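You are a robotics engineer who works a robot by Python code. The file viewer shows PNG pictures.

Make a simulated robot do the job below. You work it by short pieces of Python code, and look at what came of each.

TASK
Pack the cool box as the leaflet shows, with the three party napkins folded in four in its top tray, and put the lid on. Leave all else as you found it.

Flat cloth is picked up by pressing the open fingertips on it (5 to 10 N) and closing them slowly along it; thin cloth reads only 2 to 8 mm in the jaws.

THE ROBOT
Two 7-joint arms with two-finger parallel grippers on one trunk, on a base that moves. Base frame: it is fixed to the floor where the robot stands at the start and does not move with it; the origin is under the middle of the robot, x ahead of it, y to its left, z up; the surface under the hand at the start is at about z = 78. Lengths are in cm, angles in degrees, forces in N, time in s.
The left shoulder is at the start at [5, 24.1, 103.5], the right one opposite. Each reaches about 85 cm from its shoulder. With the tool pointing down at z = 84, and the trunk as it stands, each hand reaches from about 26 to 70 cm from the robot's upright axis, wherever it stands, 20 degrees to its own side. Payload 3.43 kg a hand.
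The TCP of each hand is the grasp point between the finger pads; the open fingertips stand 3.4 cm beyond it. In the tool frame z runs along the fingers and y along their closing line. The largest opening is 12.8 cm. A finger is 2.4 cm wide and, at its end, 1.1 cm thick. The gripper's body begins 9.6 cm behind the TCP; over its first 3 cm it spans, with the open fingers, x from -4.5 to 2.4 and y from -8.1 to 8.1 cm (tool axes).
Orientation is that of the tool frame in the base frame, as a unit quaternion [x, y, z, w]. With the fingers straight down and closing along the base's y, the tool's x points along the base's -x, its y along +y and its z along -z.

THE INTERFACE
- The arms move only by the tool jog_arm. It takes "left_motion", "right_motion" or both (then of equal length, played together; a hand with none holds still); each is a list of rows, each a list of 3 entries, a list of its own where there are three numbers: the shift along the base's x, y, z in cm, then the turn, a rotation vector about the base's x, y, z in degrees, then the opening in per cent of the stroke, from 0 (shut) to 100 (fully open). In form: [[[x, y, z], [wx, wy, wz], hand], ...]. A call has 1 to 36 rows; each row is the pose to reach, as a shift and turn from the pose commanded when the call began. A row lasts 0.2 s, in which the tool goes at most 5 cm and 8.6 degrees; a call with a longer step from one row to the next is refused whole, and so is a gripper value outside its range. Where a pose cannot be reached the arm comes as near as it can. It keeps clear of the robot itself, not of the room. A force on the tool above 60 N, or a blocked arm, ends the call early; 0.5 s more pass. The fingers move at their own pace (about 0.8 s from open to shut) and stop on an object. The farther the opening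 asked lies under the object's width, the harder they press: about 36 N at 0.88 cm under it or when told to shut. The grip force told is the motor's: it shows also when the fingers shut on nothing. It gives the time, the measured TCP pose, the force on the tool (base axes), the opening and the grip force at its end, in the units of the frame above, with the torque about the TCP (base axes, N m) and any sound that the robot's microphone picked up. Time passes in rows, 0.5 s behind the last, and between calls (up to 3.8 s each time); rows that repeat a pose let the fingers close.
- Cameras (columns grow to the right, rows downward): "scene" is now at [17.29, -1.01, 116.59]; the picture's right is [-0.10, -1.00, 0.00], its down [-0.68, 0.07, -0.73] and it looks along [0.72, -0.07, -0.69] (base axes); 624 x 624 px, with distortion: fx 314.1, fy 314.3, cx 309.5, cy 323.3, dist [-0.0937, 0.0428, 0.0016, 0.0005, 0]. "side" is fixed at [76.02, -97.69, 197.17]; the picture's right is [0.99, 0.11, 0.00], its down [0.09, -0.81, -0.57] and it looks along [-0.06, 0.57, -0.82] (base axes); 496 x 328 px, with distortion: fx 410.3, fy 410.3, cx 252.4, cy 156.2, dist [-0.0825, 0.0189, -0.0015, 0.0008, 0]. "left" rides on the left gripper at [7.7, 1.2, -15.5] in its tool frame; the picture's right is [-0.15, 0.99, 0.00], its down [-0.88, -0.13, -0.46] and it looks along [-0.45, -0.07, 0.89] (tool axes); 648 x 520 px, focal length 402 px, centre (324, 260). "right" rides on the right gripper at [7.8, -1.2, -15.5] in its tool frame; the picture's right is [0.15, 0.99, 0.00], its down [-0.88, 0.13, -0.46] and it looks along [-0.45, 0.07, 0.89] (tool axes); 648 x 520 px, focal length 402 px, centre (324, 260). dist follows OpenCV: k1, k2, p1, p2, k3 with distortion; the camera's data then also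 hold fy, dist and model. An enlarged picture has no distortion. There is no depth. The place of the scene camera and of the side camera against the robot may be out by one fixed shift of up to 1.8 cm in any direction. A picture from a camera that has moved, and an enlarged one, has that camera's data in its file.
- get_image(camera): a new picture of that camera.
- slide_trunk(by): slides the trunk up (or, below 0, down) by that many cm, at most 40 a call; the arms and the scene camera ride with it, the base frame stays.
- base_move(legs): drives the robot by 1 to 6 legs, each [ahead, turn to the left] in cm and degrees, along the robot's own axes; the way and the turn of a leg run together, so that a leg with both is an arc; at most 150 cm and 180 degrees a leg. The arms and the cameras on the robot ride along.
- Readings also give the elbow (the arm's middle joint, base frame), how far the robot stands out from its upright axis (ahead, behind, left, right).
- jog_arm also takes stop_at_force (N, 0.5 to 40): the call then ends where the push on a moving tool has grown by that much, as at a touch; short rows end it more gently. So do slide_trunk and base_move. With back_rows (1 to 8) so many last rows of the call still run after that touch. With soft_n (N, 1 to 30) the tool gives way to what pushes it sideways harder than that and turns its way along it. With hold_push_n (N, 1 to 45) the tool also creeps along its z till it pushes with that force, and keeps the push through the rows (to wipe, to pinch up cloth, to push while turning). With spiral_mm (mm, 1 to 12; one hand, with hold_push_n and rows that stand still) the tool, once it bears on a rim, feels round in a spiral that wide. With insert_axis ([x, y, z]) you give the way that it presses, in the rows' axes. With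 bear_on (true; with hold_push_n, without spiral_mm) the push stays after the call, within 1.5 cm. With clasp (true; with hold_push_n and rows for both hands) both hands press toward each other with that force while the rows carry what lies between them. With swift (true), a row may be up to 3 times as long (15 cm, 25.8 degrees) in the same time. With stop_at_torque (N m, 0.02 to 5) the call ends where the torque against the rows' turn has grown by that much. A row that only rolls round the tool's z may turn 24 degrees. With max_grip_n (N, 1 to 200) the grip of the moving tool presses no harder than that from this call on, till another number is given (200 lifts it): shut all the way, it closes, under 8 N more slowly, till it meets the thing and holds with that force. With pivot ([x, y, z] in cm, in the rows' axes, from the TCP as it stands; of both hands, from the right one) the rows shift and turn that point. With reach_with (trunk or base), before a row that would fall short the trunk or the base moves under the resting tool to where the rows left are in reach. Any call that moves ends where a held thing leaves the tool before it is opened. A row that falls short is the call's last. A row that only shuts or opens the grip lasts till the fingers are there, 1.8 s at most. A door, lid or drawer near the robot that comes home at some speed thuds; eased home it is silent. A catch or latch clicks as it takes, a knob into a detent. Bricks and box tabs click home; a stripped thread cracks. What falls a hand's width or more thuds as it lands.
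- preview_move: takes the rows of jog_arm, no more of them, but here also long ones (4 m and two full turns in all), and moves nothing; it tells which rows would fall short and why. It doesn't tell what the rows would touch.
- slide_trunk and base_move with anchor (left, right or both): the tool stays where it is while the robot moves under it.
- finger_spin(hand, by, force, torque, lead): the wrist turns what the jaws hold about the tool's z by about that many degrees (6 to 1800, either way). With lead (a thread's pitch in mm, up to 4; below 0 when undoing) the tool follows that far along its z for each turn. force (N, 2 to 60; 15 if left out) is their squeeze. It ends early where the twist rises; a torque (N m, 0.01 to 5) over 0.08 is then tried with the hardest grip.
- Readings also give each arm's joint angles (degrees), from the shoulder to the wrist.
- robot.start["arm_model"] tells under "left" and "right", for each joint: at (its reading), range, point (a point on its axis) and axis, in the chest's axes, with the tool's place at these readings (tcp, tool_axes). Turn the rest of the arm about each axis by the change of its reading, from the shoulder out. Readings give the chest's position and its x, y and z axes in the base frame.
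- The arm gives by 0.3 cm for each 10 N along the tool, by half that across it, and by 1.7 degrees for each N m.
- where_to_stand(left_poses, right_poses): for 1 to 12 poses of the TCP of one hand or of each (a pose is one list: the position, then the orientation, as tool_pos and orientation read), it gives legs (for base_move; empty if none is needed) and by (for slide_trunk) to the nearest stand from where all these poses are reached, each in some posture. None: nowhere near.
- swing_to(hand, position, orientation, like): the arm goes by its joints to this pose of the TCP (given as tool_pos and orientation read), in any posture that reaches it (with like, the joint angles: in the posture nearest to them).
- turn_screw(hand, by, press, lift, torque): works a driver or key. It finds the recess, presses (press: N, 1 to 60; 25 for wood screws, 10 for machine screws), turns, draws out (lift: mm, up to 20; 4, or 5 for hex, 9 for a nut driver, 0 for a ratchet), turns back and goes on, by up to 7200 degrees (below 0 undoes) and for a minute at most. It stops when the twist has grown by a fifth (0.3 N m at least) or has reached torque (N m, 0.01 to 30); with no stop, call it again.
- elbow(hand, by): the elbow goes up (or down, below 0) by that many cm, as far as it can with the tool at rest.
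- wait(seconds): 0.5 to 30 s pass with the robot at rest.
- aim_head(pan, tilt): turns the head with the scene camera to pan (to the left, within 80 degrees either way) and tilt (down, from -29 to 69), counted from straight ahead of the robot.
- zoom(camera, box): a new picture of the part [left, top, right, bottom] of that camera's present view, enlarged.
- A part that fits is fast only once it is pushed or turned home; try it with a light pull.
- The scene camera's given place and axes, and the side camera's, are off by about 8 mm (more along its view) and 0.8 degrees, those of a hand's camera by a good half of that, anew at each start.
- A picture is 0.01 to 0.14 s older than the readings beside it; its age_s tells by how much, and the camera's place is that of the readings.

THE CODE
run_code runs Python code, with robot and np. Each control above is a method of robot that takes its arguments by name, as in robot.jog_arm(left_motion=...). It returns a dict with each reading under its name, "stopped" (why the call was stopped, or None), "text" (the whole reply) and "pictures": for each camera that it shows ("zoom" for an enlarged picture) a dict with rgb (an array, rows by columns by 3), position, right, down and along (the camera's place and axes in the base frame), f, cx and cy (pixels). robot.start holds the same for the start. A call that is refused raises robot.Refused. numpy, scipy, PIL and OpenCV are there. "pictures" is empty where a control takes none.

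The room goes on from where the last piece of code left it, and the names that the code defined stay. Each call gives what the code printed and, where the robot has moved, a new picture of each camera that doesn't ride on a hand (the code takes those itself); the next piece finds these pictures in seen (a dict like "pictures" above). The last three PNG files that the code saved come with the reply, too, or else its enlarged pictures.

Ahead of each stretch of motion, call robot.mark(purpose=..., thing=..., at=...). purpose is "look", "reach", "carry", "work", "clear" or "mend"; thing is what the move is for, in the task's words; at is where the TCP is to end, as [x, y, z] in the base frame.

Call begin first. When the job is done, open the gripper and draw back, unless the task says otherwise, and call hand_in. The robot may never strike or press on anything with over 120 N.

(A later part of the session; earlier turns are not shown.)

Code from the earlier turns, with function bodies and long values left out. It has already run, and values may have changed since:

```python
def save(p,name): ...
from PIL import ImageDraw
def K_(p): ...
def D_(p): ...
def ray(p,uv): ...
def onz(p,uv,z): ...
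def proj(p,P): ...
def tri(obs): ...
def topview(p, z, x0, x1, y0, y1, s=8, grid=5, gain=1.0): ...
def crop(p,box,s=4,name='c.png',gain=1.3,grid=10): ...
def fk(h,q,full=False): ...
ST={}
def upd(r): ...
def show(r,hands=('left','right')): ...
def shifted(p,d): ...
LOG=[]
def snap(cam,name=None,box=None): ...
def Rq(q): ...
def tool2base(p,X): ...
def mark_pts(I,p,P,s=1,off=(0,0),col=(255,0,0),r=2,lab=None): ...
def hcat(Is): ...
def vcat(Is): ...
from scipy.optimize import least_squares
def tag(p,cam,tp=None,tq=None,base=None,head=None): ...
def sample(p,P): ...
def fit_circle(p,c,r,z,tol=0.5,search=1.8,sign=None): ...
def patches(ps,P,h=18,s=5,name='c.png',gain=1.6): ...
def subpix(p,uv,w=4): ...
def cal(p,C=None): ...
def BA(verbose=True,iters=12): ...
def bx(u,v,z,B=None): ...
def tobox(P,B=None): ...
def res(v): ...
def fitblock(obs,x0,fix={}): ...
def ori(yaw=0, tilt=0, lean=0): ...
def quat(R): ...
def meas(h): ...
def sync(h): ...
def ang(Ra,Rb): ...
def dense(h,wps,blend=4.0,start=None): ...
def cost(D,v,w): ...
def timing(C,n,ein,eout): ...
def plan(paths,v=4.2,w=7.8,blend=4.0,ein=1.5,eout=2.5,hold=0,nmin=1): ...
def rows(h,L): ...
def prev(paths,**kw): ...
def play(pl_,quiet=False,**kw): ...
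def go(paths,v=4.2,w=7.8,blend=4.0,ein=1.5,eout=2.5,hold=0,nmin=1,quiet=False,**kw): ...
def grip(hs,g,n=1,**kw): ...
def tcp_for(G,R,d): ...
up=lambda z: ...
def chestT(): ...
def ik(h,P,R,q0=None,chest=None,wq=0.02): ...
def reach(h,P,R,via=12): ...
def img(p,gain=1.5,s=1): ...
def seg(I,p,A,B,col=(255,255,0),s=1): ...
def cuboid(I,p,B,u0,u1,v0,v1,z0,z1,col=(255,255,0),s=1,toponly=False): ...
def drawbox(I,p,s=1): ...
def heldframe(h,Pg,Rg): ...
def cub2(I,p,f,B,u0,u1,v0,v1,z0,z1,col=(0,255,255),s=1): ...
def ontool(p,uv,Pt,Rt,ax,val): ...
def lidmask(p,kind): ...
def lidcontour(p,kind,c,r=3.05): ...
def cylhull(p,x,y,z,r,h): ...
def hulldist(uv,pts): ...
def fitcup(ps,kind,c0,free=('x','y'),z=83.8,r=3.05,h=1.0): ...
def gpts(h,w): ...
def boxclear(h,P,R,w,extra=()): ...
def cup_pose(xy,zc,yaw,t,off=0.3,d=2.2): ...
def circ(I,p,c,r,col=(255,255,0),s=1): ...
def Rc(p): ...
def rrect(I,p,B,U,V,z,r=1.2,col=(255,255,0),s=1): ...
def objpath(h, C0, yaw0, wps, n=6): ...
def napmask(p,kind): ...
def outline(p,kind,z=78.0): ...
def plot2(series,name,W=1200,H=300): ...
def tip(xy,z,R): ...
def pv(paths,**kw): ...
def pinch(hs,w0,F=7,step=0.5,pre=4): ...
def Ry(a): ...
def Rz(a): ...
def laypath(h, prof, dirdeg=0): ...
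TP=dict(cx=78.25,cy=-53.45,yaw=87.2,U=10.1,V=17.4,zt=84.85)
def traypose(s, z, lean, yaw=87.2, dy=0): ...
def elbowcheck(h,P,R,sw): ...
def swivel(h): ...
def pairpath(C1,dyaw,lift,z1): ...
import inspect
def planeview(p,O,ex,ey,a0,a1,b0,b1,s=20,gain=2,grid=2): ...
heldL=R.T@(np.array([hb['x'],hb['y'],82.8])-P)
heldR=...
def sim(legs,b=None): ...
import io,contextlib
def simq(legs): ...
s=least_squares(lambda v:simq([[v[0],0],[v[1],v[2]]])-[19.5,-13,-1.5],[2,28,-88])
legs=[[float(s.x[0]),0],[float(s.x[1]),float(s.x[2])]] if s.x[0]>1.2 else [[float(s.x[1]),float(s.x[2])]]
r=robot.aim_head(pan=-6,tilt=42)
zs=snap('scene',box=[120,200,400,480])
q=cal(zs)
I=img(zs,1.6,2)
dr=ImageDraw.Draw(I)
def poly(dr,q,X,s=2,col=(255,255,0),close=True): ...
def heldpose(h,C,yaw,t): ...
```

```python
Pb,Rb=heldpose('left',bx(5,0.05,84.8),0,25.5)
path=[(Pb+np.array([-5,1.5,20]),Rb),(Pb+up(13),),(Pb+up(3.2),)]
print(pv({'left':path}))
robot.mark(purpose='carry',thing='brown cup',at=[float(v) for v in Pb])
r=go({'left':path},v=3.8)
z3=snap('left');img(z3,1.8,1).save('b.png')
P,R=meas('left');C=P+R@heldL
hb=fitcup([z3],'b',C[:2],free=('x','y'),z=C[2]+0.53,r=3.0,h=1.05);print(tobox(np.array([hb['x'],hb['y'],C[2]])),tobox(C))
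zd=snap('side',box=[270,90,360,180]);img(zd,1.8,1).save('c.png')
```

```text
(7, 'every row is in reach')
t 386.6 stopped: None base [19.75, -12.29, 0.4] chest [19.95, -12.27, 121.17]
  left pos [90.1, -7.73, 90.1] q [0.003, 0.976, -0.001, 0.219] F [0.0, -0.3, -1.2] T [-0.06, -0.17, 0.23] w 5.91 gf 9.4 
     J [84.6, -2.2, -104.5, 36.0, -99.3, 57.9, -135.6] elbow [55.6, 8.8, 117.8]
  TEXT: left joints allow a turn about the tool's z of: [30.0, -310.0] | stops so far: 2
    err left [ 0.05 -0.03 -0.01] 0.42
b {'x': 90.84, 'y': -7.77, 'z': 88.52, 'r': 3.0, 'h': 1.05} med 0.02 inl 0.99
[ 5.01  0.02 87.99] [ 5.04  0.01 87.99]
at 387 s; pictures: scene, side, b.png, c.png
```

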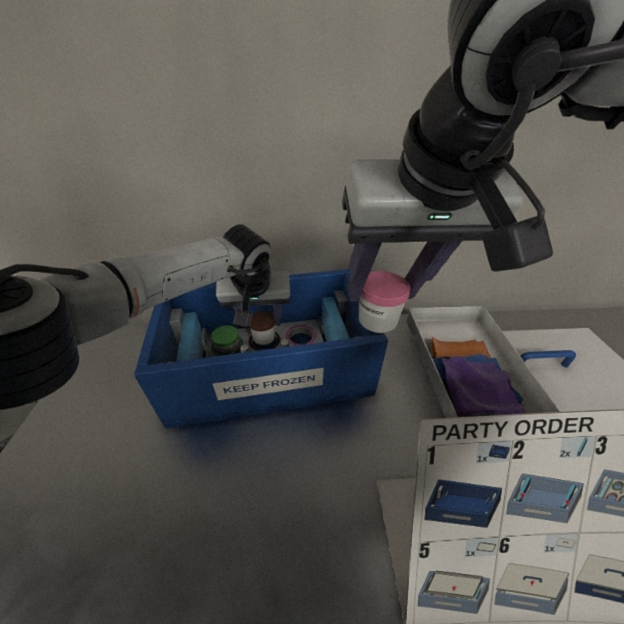

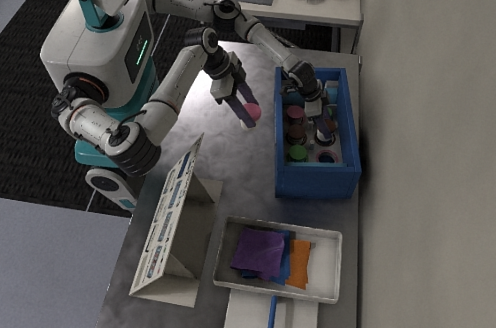

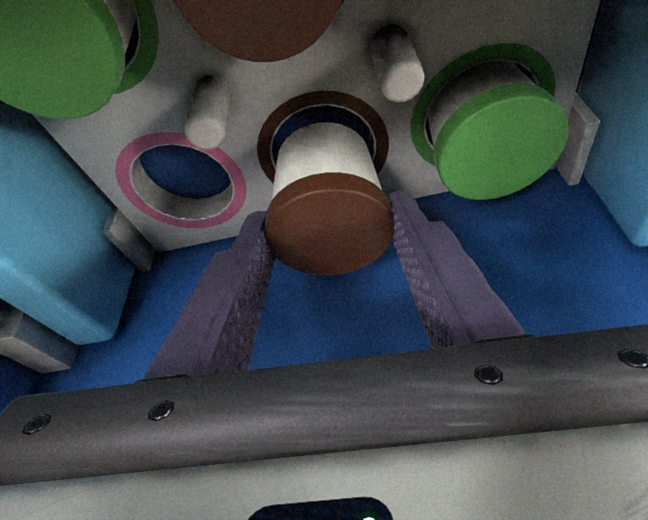

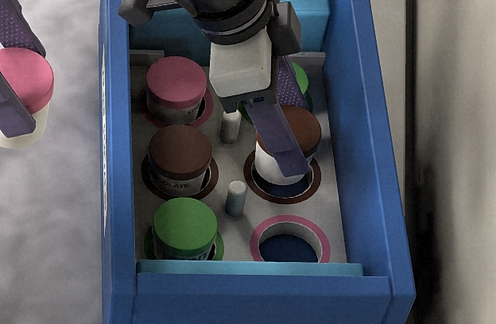

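```python
r=go({'left':[(Pb-up(0.03),)]},v=0.5,stop_at_force=7)
P,R=meas('left');print(tobox(P+R@heldL))
```

```text
t 388.7 stopped: None base [19.75, -12.29, 0.4] chest [19.93, -12.26, 121.18]
  left pos [90.11, -7.73, 86.94] q [0.003, 0.976, -0.001, 0.219] F [0.7, -0.8, -0.3] T [0.04, -0.14, 0.16] w 5.91 gf 9.4 
     J [80.9, -4.5, -105.0, 30.8, -99.7, 55.0, -137.4] elbow [55.2, 7.6, 115.8]
  TEXT: left joints allow a turn about the tool's z of: [30.0, -310.0] | stops so far: 2
    err left [ 0.06 -0.03  0.06] 0.42
[ 5.05  0.01 84.83]
at 389 s; pictures: scene, side
```

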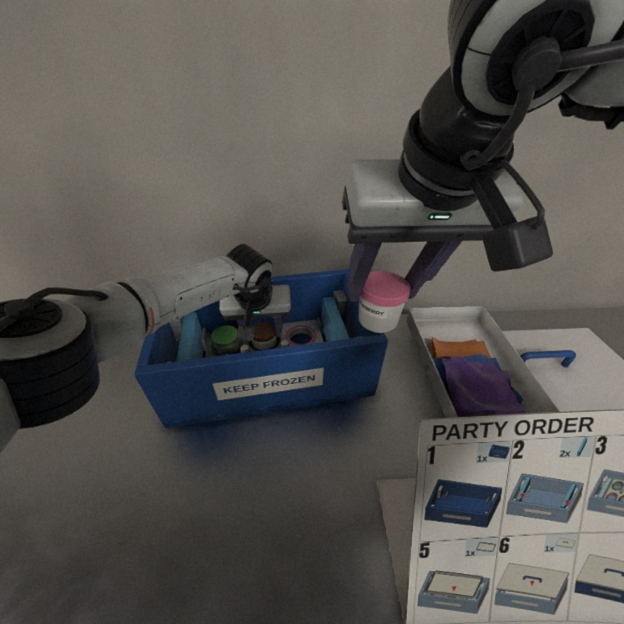

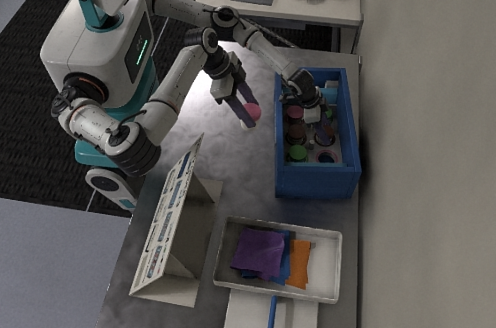

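```python
Ppark=bx(-8,28,110);Rpark=ori(-3,15)
pathL=[(Pb+up(14),Rb,6.9),(Pb+np.array([-5,6,20]),Rb,6.9),(Ppark,Rpark,9.0)]
print(pv({'left':pathL}))
robot.mark(purpose='clear',thing='brown cup',at=[float(v) for v in Ppark])
grip('left',6.9,2,quiet=True)
r=go({'left':pathL},v=4.0)
Pp,Rp=heldpose('right',bx(5,-8.72,84.8),5.35,26)
path=[(Pp+np.array([-5,-1.5,20]),Rp),(Pp+up(13),),(Pp+up(3.2),)]
print(pv({'right':path}))
for q in path:print(elbowcheck('right',q[0],Rp,10))
robot.mark(purpose='carry',thing='pink cup',at=[float(v) for v in Pp])
r=go({'right':path},v=3.8)
z2=snap('right');img(z2,1.8,1).save('b.png')
P,R=meas('right');C=P+R@heldR
hb=fitcup([z2],'p',C[:2],free=('x','y'),z=C[2]+0.53,r=3.0,h=1.05);print(tobox(np.array([hb['x'],hb['y'],C[2]])),tobox(C))
z3=snap('left');img(z3,1.6,1).save('c.png')
```

```text
(8, 'every row is in reach')
t 393.0 stopped: None base [19.75, -12.29, 0.4] chest [19.95, -12.28, 121.13]
  left pos [75.28, 18.76, 110.02] q [0.025, 0.991, -0.002, 0.13] F [-0.3, -1.5, 0.1] T [0.17, -0.12, 0.0] w 9.0 gf 0.1 
     J [112.6, 52.0, -101.3, 89.0, -84.7, 84.4, -146.6] elbow [44.1, 35.1, 128.7]
  TEXT: left joints allow a turn about the tool's z of: [20.0, -320.0] | stops so far: 2
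    err left [-0.   -0.11  0.02] 0.2
(7, 'every row is in reach')
('d 54.0', 'fore', np.float64(23.0), 'upper', np.float64(22.1), 'hand', np.float64(31.1))
('d 58.7', 'fore', np.float64(18.5), 'upper', np.float64(18.2), 'hand', np.float64(32.8))
('d 59.6', 'fore', np.float64(13.2), 'upper', np.float64(13.3), 'hand', np.float64(29.1))
t 395.9 stopped: None base [19.75, -12.29, 0.4] chest [19.95, -12.26, 121.13]
  right pos [90.92, -16.57, 90.07] q [-0.047, 0.973, 0.01, 0.226] F [0.4, -0.4, -2.5] T [0.1, 0.03, -0.01] w 5.91 gf 10.0 
     J [83.1, -1.9, -100.6, 34.0, -101.0, 56.7, -143.2] elbow [55.6, -33.3, 117.1]
  TEXT: right joints allow a turn about the tool's z of: [320.0, -30.0] | stops so far: 2
    err right [ 0.03 -0.07 -0.02] 0.24
p {'x': 91.68, 'y': -16.44, 'z': 88.51, 'r': 3.0, 'h': 1.05} med 0.029 inl 0.83
[ 5.03 -8.69 87.98] [ 5.03 -8.8  87.98]
at 396 s; pictures: scene, side, b.png, c.png
```

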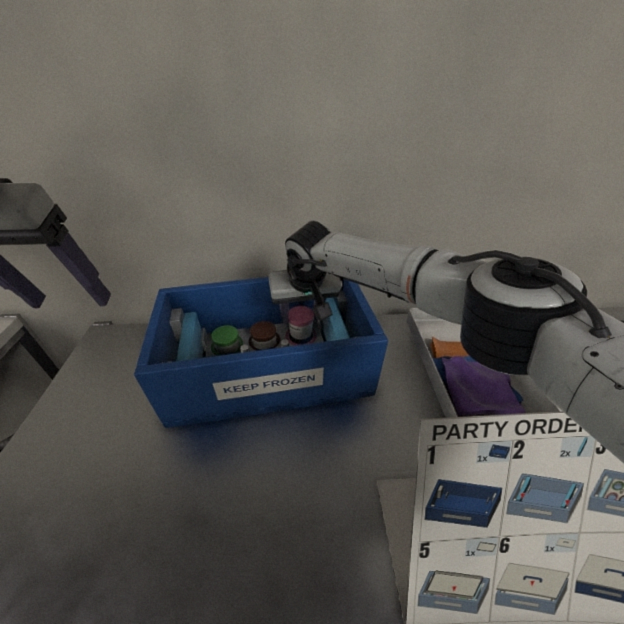

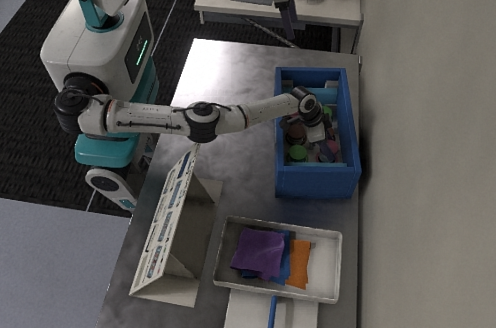

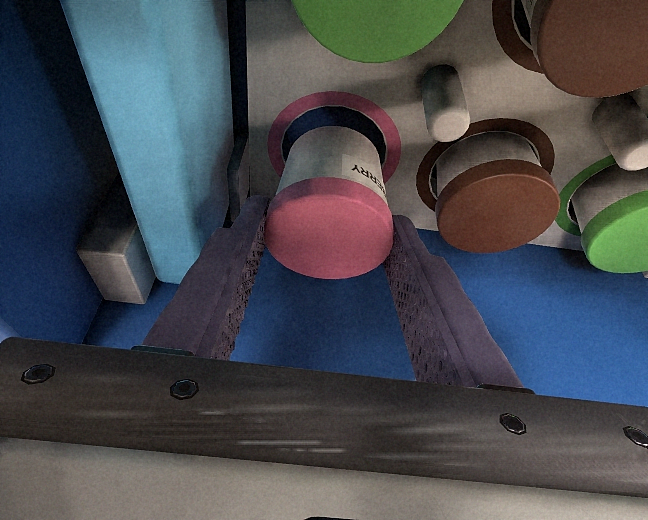

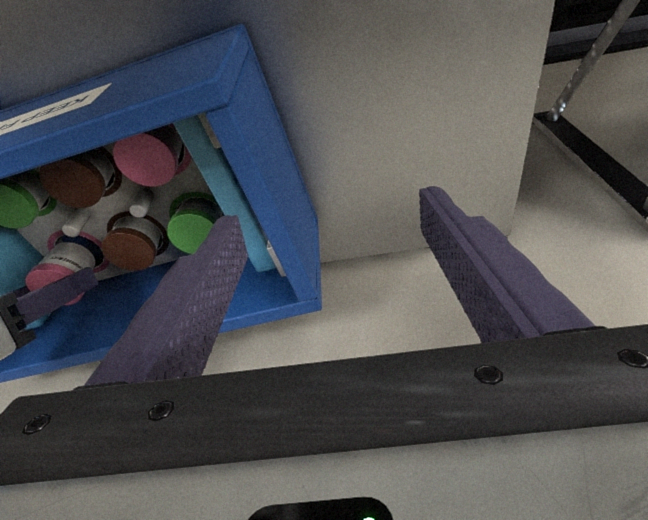

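```python
r=go({'right':[(Pp-up(0.03),)]},v=0.5,stop_at_force=7)
P,R=meas('right');C=P+R@heldR;print(tobox(C))
if C[2]<84.95:
    robot.mark(purpose='clear',thing='pink cup',at=[float(v) for v in Pp+up(20)])
    grip('right',6.9,2,quiet=True)
    r=go({'right':[(Pp+up(14),Rp,6.9),(Pp+np.array([-4,-2,20]),Rp,6.0)]},v=4.0)
    z2=snap('right');img(z2,1.8,1).save('b.png')
    zd=snap('side',box=[265,60,375,205]);img(zd,1.8,2).save('c.png')
```

```text
t 398.0 stopped: None base [19.75, -12.29, 0.4] chest [19.93, -12.26, 121.14]
  right pos [90.93, -16.52, 86.89] q [-0.047, 0.973, 0.01, 0.226] F [1.5, 1.4, -0.8] T [-0.26, 0.2, -0.16] w 5.91 gf 9.6 
     J [79.5, -4.6, -100.8, 28.1, -101.1, 53.5, -145.7] elbow [55.1, -31.9, 115.2]
  TEXT: right joints allow a turn about the tool's z of: [320.0, -20.0] | stops so far: 2
    err right [ 0.04 -0.02  0.03] 0.24
[ 5.04 -8.75 84.8 ]
t 400.8 stopped: None base [19.75, -12.29, 0.4] chest [19.94, -12.26, 121.13]
  right pos [86.89, -18.59, 106.94] q [-0.047, 0.973, 0.012, 0.225] F [1.0, 0.8, 1.1] T [-0.13, 0.27, -0.21] w 6.0 gf 0.1 
     J [101.0, 11.8, -96.2, 60.5, -96.8, 73.0, -134.7] elbow [55.2, -40.7, 126.8]
  TEXT: right joints allow a turn about the tool's z of: [310.0, -30.0] | stops so far: 2
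    err right [-0.   -0.09  0.05] 0.25
at 401 s; pictures: scene, side, b.png, c.png
```

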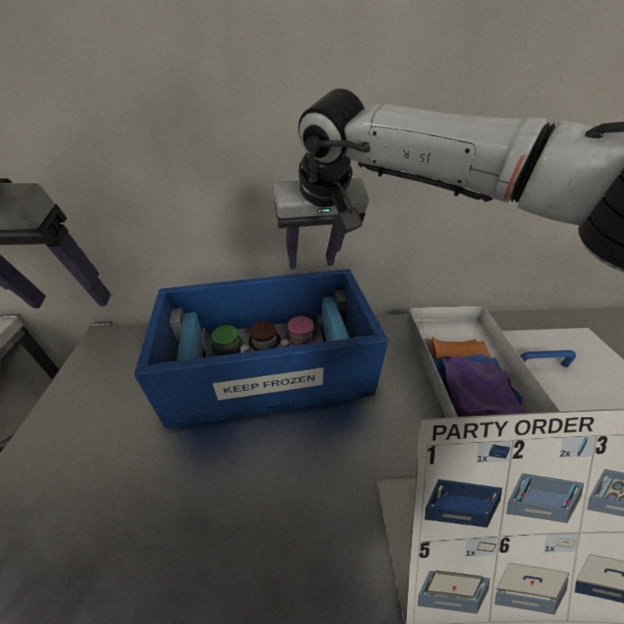

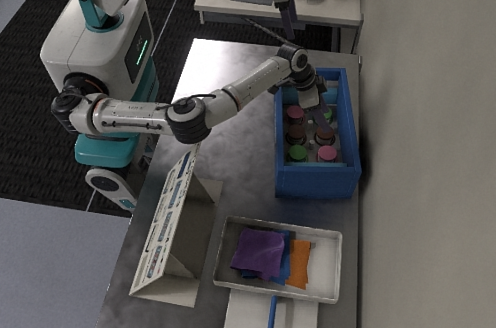

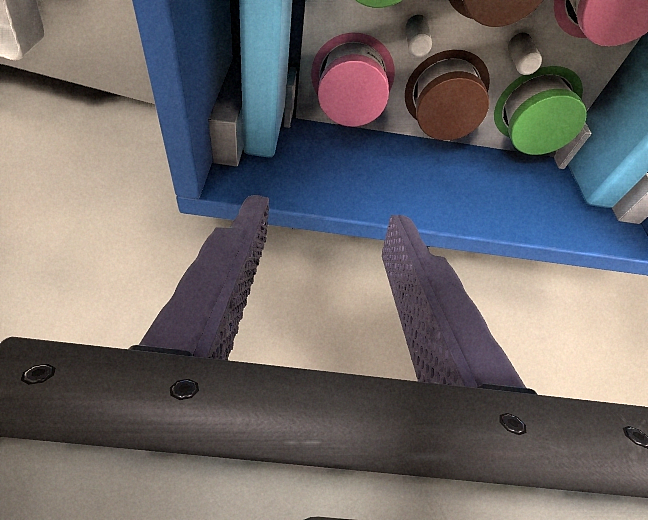

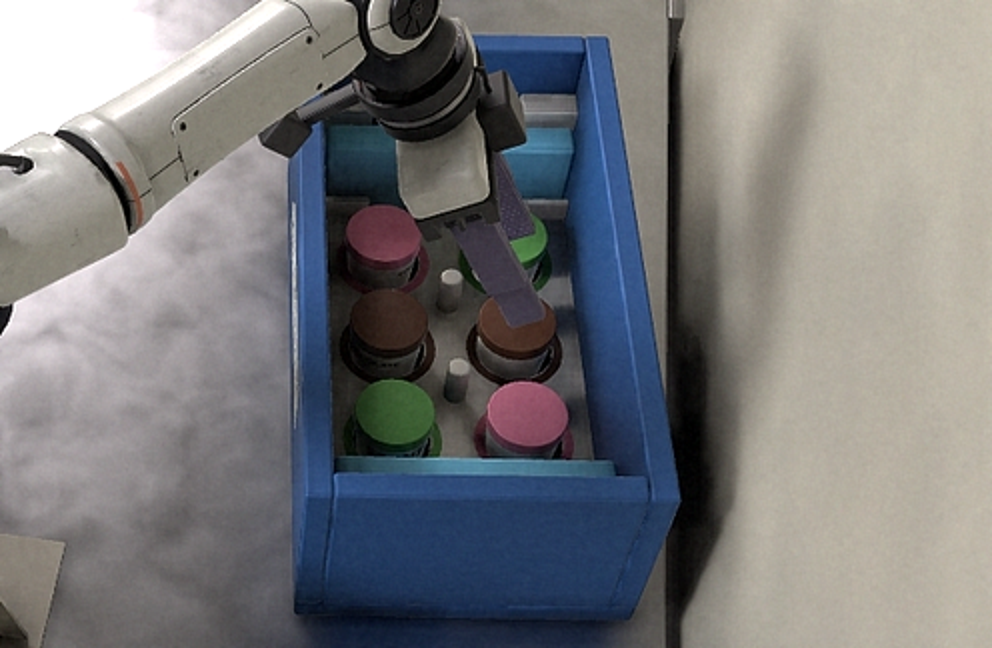

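```python
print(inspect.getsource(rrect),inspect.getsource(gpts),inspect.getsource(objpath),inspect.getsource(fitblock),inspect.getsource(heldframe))
zs=snap('scene',box=[390,280,570,460]);zd=snap('side',box=[200,195,360,315])
def trayrim(T,n=6,rad=1.5,dz=0,inset=0):
    U,V=T['U']-inset,T['V']-inset;pts=[]
    for (su,sv,a0) in((1,1,0),(-1,1,90),(-1,-1,180),(1,-1,270)):
        for a in np.radians(np.linspace(a0,a0+90,n)):
            pts.append([su*(U-rad)+rad*np.cos(a),sv*(V-rad)+rad*np.sin(a),dz])
    return np.array(pts)@Rz(T['yaw']).T+[T['cx'],T['cy'],T['zt']]
out=[]
for p in(zs,zd):
    I=img(p,1.5,2);dr=ImageDraw.Draw(I);poly(dr,cal(p),trayrim(TP),col=(255,0,0));out.append(I)
out[0].save('a.png');out[1].save('b.png')
```

```text
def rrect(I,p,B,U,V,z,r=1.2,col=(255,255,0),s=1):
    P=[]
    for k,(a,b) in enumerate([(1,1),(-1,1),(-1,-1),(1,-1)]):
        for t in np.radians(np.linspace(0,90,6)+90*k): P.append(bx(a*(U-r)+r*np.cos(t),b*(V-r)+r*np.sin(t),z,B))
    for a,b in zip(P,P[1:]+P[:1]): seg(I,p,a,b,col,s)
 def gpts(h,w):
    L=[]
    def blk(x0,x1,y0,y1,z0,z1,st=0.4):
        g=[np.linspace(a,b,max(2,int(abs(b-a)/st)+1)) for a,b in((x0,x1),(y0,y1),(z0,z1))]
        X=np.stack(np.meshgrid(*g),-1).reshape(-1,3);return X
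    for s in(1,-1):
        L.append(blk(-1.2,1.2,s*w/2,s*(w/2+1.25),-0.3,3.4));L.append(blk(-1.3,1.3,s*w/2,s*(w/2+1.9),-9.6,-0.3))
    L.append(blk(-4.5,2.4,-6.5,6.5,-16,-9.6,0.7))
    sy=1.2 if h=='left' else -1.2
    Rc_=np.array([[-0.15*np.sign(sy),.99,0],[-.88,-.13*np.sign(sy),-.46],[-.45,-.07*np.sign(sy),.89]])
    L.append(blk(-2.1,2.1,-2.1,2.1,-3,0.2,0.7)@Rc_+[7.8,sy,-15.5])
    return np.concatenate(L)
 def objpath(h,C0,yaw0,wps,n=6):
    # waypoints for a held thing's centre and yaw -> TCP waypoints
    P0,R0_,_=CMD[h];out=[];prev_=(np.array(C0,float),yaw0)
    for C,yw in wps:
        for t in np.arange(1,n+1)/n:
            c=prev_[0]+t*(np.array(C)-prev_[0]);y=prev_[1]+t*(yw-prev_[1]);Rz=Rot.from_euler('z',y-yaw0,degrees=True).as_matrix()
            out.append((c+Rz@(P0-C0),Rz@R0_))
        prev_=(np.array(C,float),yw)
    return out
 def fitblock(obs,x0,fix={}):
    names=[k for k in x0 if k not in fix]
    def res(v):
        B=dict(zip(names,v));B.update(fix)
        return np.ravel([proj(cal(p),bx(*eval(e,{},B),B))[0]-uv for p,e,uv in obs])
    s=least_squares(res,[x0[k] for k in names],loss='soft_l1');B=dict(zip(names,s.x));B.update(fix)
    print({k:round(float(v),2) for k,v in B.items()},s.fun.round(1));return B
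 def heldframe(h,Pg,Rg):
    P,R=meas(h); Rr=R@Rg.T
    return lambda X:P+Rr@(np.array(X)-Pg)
at 401 s; pictures: a.png, b.png
```

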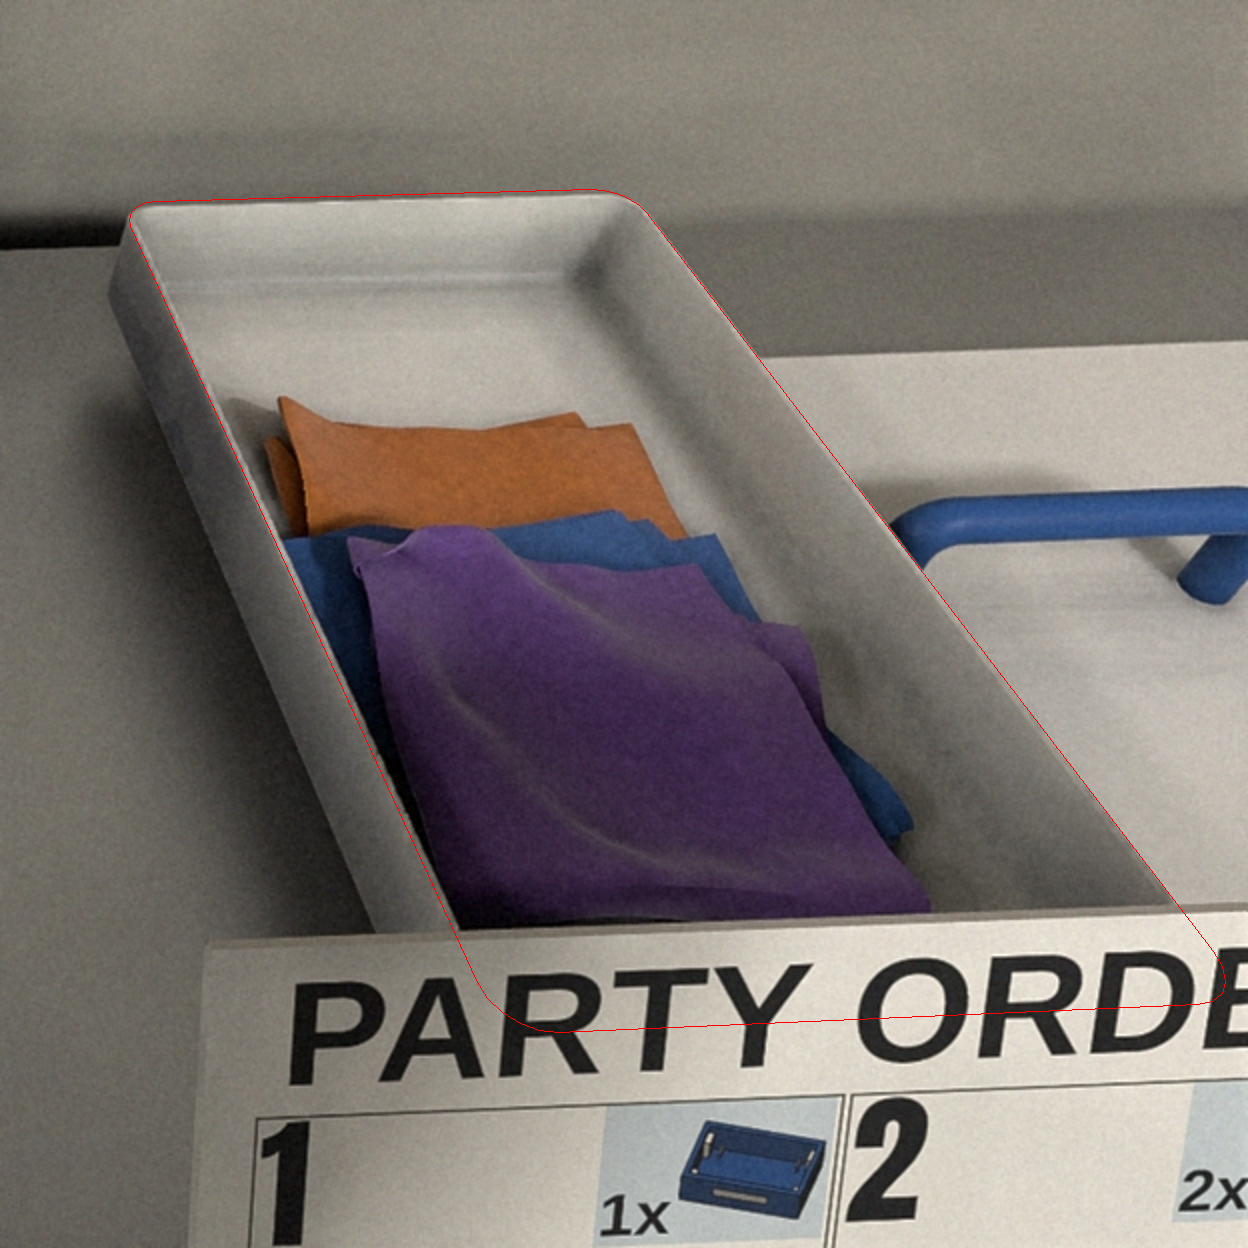

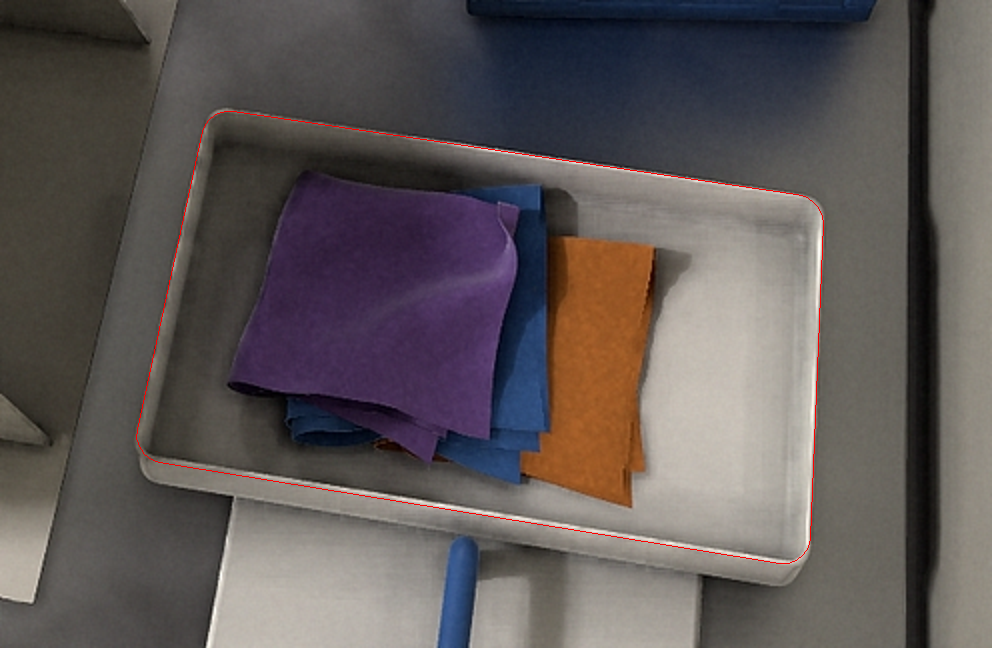

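```python
print(tri([(cal(zs),(225,264)),(cal(zd),(252,122))]))
axT=Rz(-2.8)[:,0]
G=np.array([TP['cx'],TP['cy'],0])-17.27*axT
Rt=ori(-92.8,13);Pt=tip(G[:2],81.9,Rt)
for sw in(0,15,30,45):print(sw,elbowcheck('right',Pt,Rt,sw))
Rm=ori(-50,17)
path=[(np.array([73,-38,104.]),Rm,3.5),(Pt+np.array([1.0,0.5,11]),Rt,2.8),(Pt+up(6),Rt,2.8)]
print(pv({'right':path+[(Pt,)]}))
for q in path:print(elbowcheck('right',q[0],q[1],5))
robot.mark(purpose='reach',thing='top tray',at=[float(v) for v in Pt])
r=go({'right':path},v=3.6,w=7.5)
print(swivel('right'),elbowcheck('right',Pt,Rt,swivel('right')))
z2=snap('right');I=img(z2,1.6,2);dr=ImageDraw.Draw(I);poly(dr,cal(z2),trayrim(TP),col=(255,0,0));I.save('b.png')
```

```text
(array([ 78.55, -49.05,  85.05]), [0.16, 0.16])
0 ('d 39.9', 'fore', np.float64(6.1), 'upper', np.float64(17.3), 'hand', np.float64(8.6))
15 ('d 39.9', 'fore', np.float64(7.7), 'upper', np.float64(19.8), 'hand', np.float64(8.6))
30 ('d 39.9', 'fore', np.float64(8.7), 'upper', np.float64(23.2), 'hand', np.float64(8.6))
45 ('d 39.9', 'fore', np.float64(9.2), 'upper', np.float64(26.5), 'hand', np.float64(8.6))
(11, 'every row is in reach')
('d 44.1', 'fore', np.float64(21.6), 'upper', np.float64(21.7), 'hand', np.float64(19.3))
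('d 38.6', 'fore', np.float64(16.1), 'upper', np.float64(22.1), 'hand', np.float64(9.6))
('d 38.3', 'fore', np.float64(11.7), 'upper', np.float64(20.5), 'hand', np.float64(8.6))
t 404.5 stopped: None base [19.75, -12.29, 0.4] chest [19.94, -12.26, 121.1]
  right pos [61.04, -51.86, 91.2] q [0.719, 0.686, -0.082, 0.077] F [-0.1, -0.1, -0.4] T [0.03, 0.09, -0.05] w 2.67 gf 0.1 
     J [97.0, 68.0, -111.4, 109.8, -101.8, 84.4, -43.9] elbow [38.4, -64.4, 122.0]
  TEXT: right joints allow a turn about the tool's z of: [210.0, -130.0] | stops so far: 2
    err right [ 0.   -0.02 -0.01] 0.16
11.1 ('d 39.9', 'fore', np.float64(7.3), 'upper', np.float64(19.1), 'hand', np.float64(8.6))
at 404 s; pictures: scene, side, b.png
```

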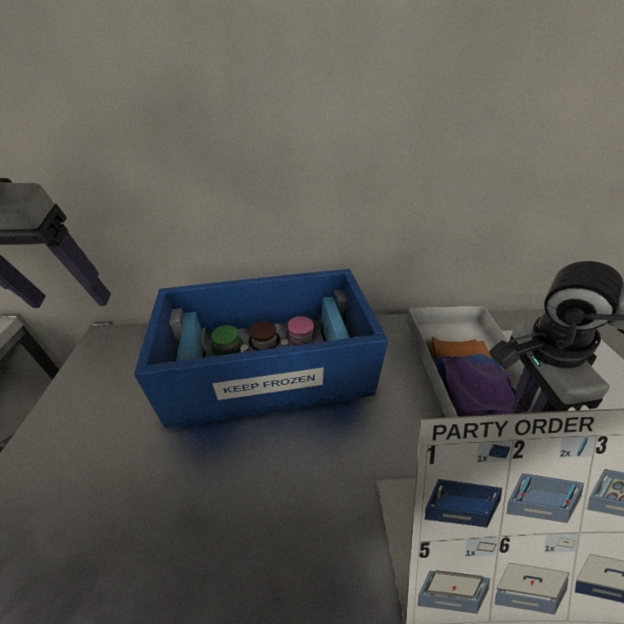

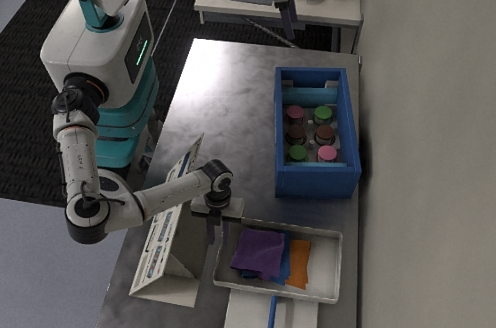

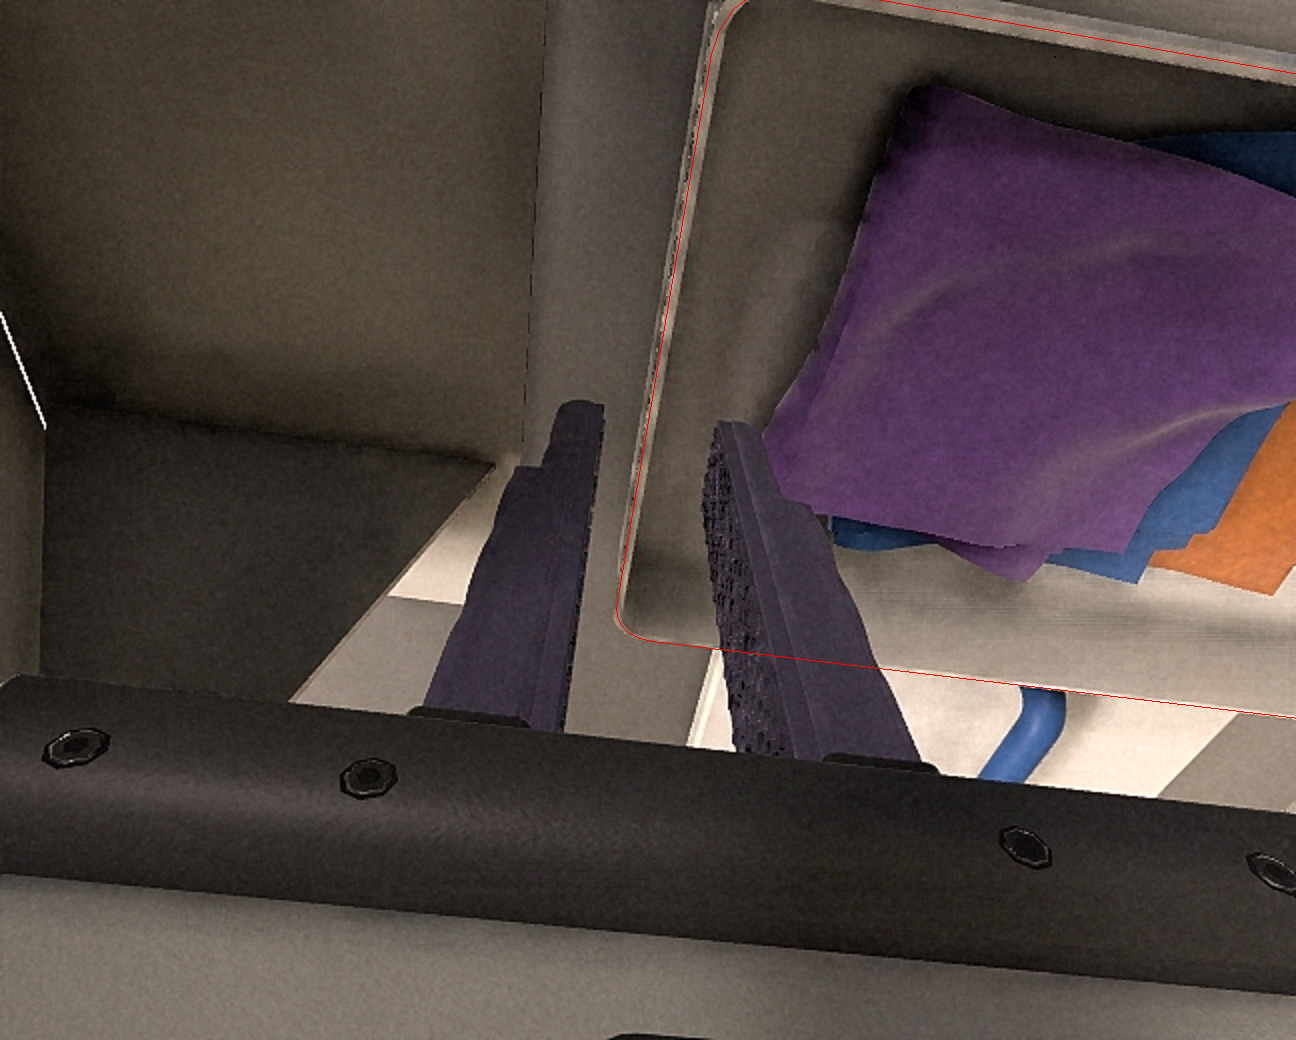

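```python
za=snap('right',box=[250,100,430,330]);I=img(za,1.8,1);dr=ImageDraw.Draw(I);poly(dr,cal(za),trayrim(TP),s=1,col=(255,0,0))
zb=snap('scene',box=[425,330,505,410]);zc_=snap('side',box=[250,220,310,270]);zl=snap('left')
hcat([I,img(zb,2.0,1)]).save('a.png')
zr=snap('right',box=[440,20,648,300])
hcat([img(zc_,1.8,1),img(zr,1.8,1)]).save('b.png')
for uv in[(331,150),(312,297),(352,20)]:
    pass
row=za['rgb'].mean(2)
for v in(60,200,350,450):
    # profile across the rim
    X=np.array([onz(cal(za),(u,v),84.85) for u in range(150,480)]);s_=(X[:,:2]-[TP['cx'],TP['cy']])@axT[:2]
    m=(s_>-18.1)&(s_<-16.7);print(v,[(round(a,2),int(b)) for a,b in zip(s_[m][::2],row[v,150:480][m][::2])])
```

```text
60 [(np.float64(-18.08), 35), (np.float64(-18.04), 32), (np.float64(-17.99), 35), (np.float64(-17.95), 34), (np.float64(-17.9), 32), (np.float64(-17.86), 38), (np.float64(-17.82), 34), (np.float64(-17.77), 35), (np.float64(-17.73), 34), (np.float64(-17.69), 34), (np.float64(-17.64), 41), (np.float64(-17.6), 44), (np.float64(-17.56), 48), (np.float64(-17.51), 85), (np.float64(-17.47), 67), (np.float64(-17.42), 69), (np.float64(-17.38), 69), (np.float64(-17.34), 66), (np.float64(-17.29), 67), (np.float64(-17.25), 61), (np.float64(-17.21), 72), (np.float64(-17.16), 40), (np.float64(-17.12), 39), (np.float64(-17.08), 46), (np.float64(-17.03), 39), (np.float64(-16.99), 41), (np.float64(-16.95), 41), (np.float64(-16.9), 40), (np.float64(-16.86), 42), (np.float64(-16.82), 44), (np.float64(-16.77), 42), (np.float64(-16.73), 42)]
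200 [(np.float64(-18.08), 38), (np.float64(-18.03), 37), (np.float64(-17.99), 40), (np.float64(-17.94), 38), (np.float64(-17.89), 40), (np.float64(-17.84), 36), (np.float64(-17.79), 36), (np.float64(-17.74), 36), (np.float64(-17.7), 37), (np.float64(-17.65), 46), (np.float64(-17.6), 35), (np.float64(-17.55), 38), (np.float64(-17.5), 61), (np.float64(-17.45), 52), (np.float64(-17.4), 60), (np.float64(-17.36), 58), (np.float64(-17.31), 61), (np.float64(-17.26), 60), (np.float64(-17.21), 66), (np.float64(-17.16), 38), (np.float64(-17.11), 39), (np.float64(-17.07), 37), (np.float64(-17.02), 37), (np.float64(-16.97), 36), (np.float64(-16.92), 41), (np.float64(-16.87), 39), (np.float64(-16.82), 40), (np.float64(-16.78), 38), (np.float64(-16.73), 37)]
350 [(np.float64(-18.08), 51), (np.float64(-18.02), 48), (np.float64(-17.97), 48), (np.float64(-17.91), 49), (np.float64(-17.86), 47), (np.float64(-17.8), 50), (np.float64(-17.75), 48), (np.float64(-17.69), 42), (np.float64(-17.64), 57), (np.float64(-17.58), 49), (np.float64(-17.52), 47), (np.float64(-17.47), 62), (np.float64(-17.41), 61), (np.float64(-17.36), 63), (np.float64(-17.3), 63), (np.float64(-17.25), 59), (np.float64(-17.19), 40), (np.float64(-17.14), 43), (np.float64(-17.08), 43), (np.float64(-17.03), 36), (np.float64(-16.97), 40), (np.float64(-16.92), 38), (np.float64(-16.86), 40), (np.float64(-16.81), 38), (np.float64(-16.76), 39), (np.float64(-16.7), 43)]
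450 [(np.float64(-18.08), 55), (np.float64(-18.02), 55), (np.float64(-17.96), 55), (np.float64(-17.9), 55), (np.float64(-17.84), 56), (np.float64(-17.78), 52), (np.float64(-17.72), 53), (np.float64(-17.66), 52), (np.float64(-17.59), 52), (np.float64(-17.53), 68), (np.float64(-17.47), 52), (np.float64(-17.41), 62), (np.float64(-17.35), 65), (np.float64(-17.29), 66), (np.float64(-17.23), 72), (np.float64(-17.17), 35), (np.float64(-17.11), 36), (np.float64(-17.05), 32), (np.float64(-16.99), 34), (np.float64(-16.93), 34), (np.float64(-16.87), 32), (np.float64(-16.81), 33), (np.float64(-16.75), 32)]
at 404 s; pictures: a.png, b.png
```

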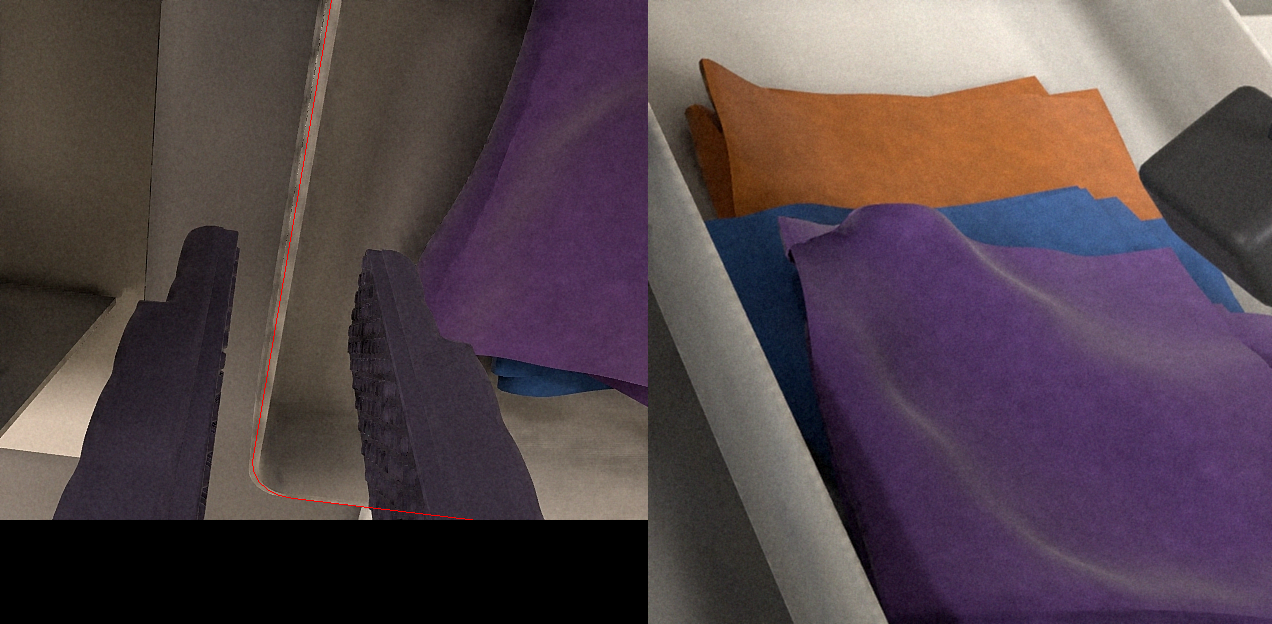

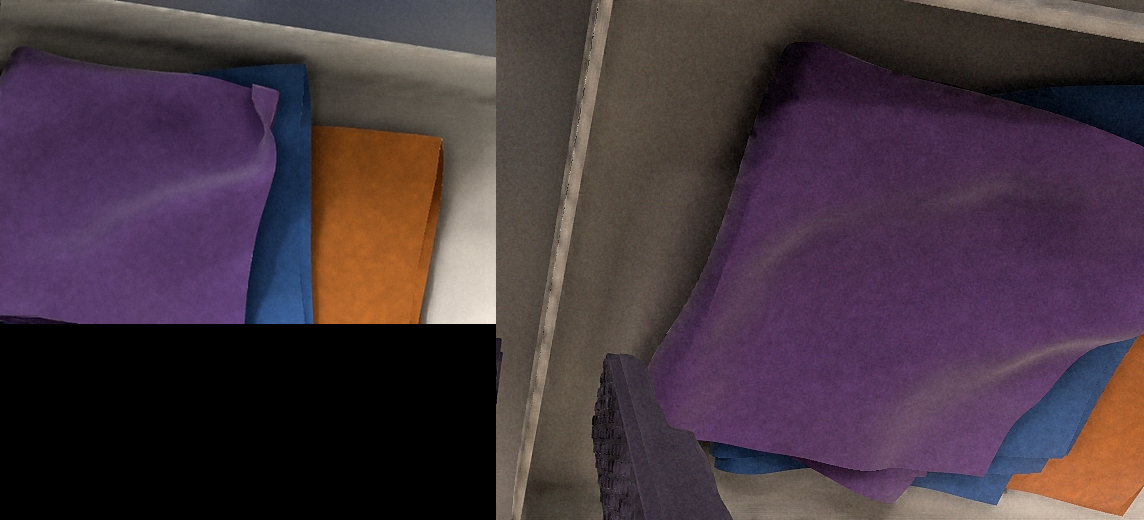

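```python
c=[p for p in LOG if p['cam']=='scene' and p['base'] and abs(p['base'][0]-13.98)<.05 and p['rgb'].shape[0]==624]
old=[p for p in c if abs(p['f']-314.1*624/200)<40][-1]
print(old['id'],old['f'])
print(tri([(cal(old),(238,279)),(cal(zb),(249,204))]))
print(tri([(cal(zb),(249,204)),(cal(zc_),(274,150))]))
print('corner',tri([(cal(zb),(131,217)),(cal(zc_),(279,92))]))
print('blue corner',tri([(cal(zb),(429,187)),(cal(zd),(274,216))]))
q=[p for p in LOG if p['cam']=='left' and p['base'] and abs(p['base'][0]-13.98)<.05 and abs(p['tp'][2]-86.36)<.1][-1]
hcat([crop(old,[150,230,420,470],2) if False else img(old,2.2,1),img(q,2,1)]).save('a.png')
```

```text
109 1003.9
(array([ 81.06, -50.85,  83.94]), [1.22, 1.22])
(array([ 79.18, -49.53,  84.56]), [0.24, 0.24])
corner (array([ 79.36, -46.34,  83.97]), [0.09, 0.09])
blue corner (array([ 81.84, -57.86,  81.43]), [0.06, 0.06])
at 404 s; pictures: a.png
```

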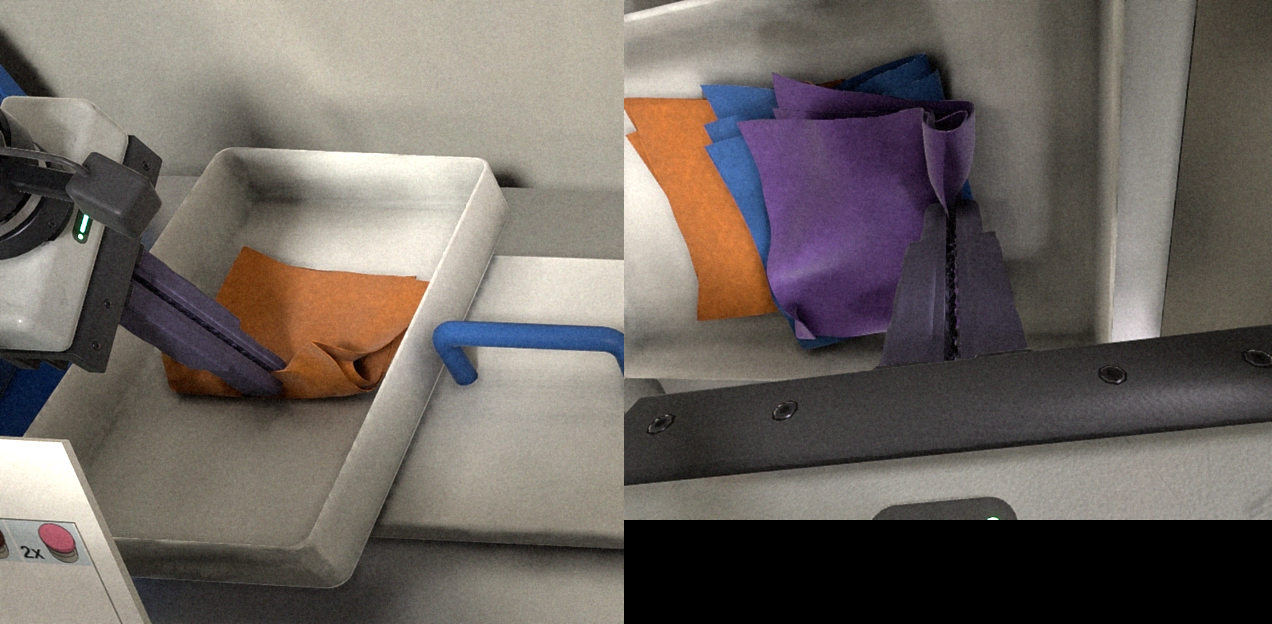

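```python
G=np.array([TP['cx'],TP['cy'],0])-17.35*axT
Pt=tip(G[:2],81.85,Rt)
robot.mark(purpose='reach',thing='top tray',at=[float(v) for v in Pt])
r=go({'right':[(Pt,Rt,2.4)]},v=1.5,stop_at_force=8)
if not r['stopped']:
    r=grip('right',0,2,max_grip_n=200)
Pg,Rg=meas('right')
z2=snap('right');I=img(z2,1.6,2);dr=ImageDraw.Draw(I);poly(dr,cal(z2),trayrim(TP),col=(255,0,0));I.save('b.png')
F0=np.array(ST['right_force']);T0=np.array(ST['right_torque'])
```

```text
t 407.3 stopped: None base [19.75, -12.29, 0.4] chest [19.94, -12.26, 121.2]
  right pos [60.96, -51.9, 85.14] q [0.72, 0.685, -0.083, 0.077] F [0.1, 0.5, -2.2] T [-0.15, 0.05, -0.12] w 2.37 gf 0.0 
     J [90.7, 64.9, -115.5, 106.1, -106.3, 75.7, -41.5] elbow [39.8, -63.7, 120.5]
  TEXT: right joints allow a turn about the tool's z of: [210.0, -130.0] | stops so far: 2
    err right [ 0.   -0.06 -0.02] 0.18
t 408.2 stopped: None base [19.75, -12.29, 0.4] chest [19.93, -12.26, 121.2]
  right pos [60.95, -51.9, 85.14] q [0.72, 0.685, -0.082, 0.078] F [0.2, 0.4, -2.2] T [-0.11, 0.02, -0.14] w 0.24 gf 36.2 
     J [90.7, 64.9, -115.5, 106.1, -106.4, 75.6, -41.4] elbow [39.8, -63.7, 120.5]
  TEXT: right joints allow a turn about the tool's z of: [210.0, -130.0] | stops so far: 2
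    err right [-0.01 -0.06 -0.02] 0.05
at 408 s; pictures: scene, side, b.png
```

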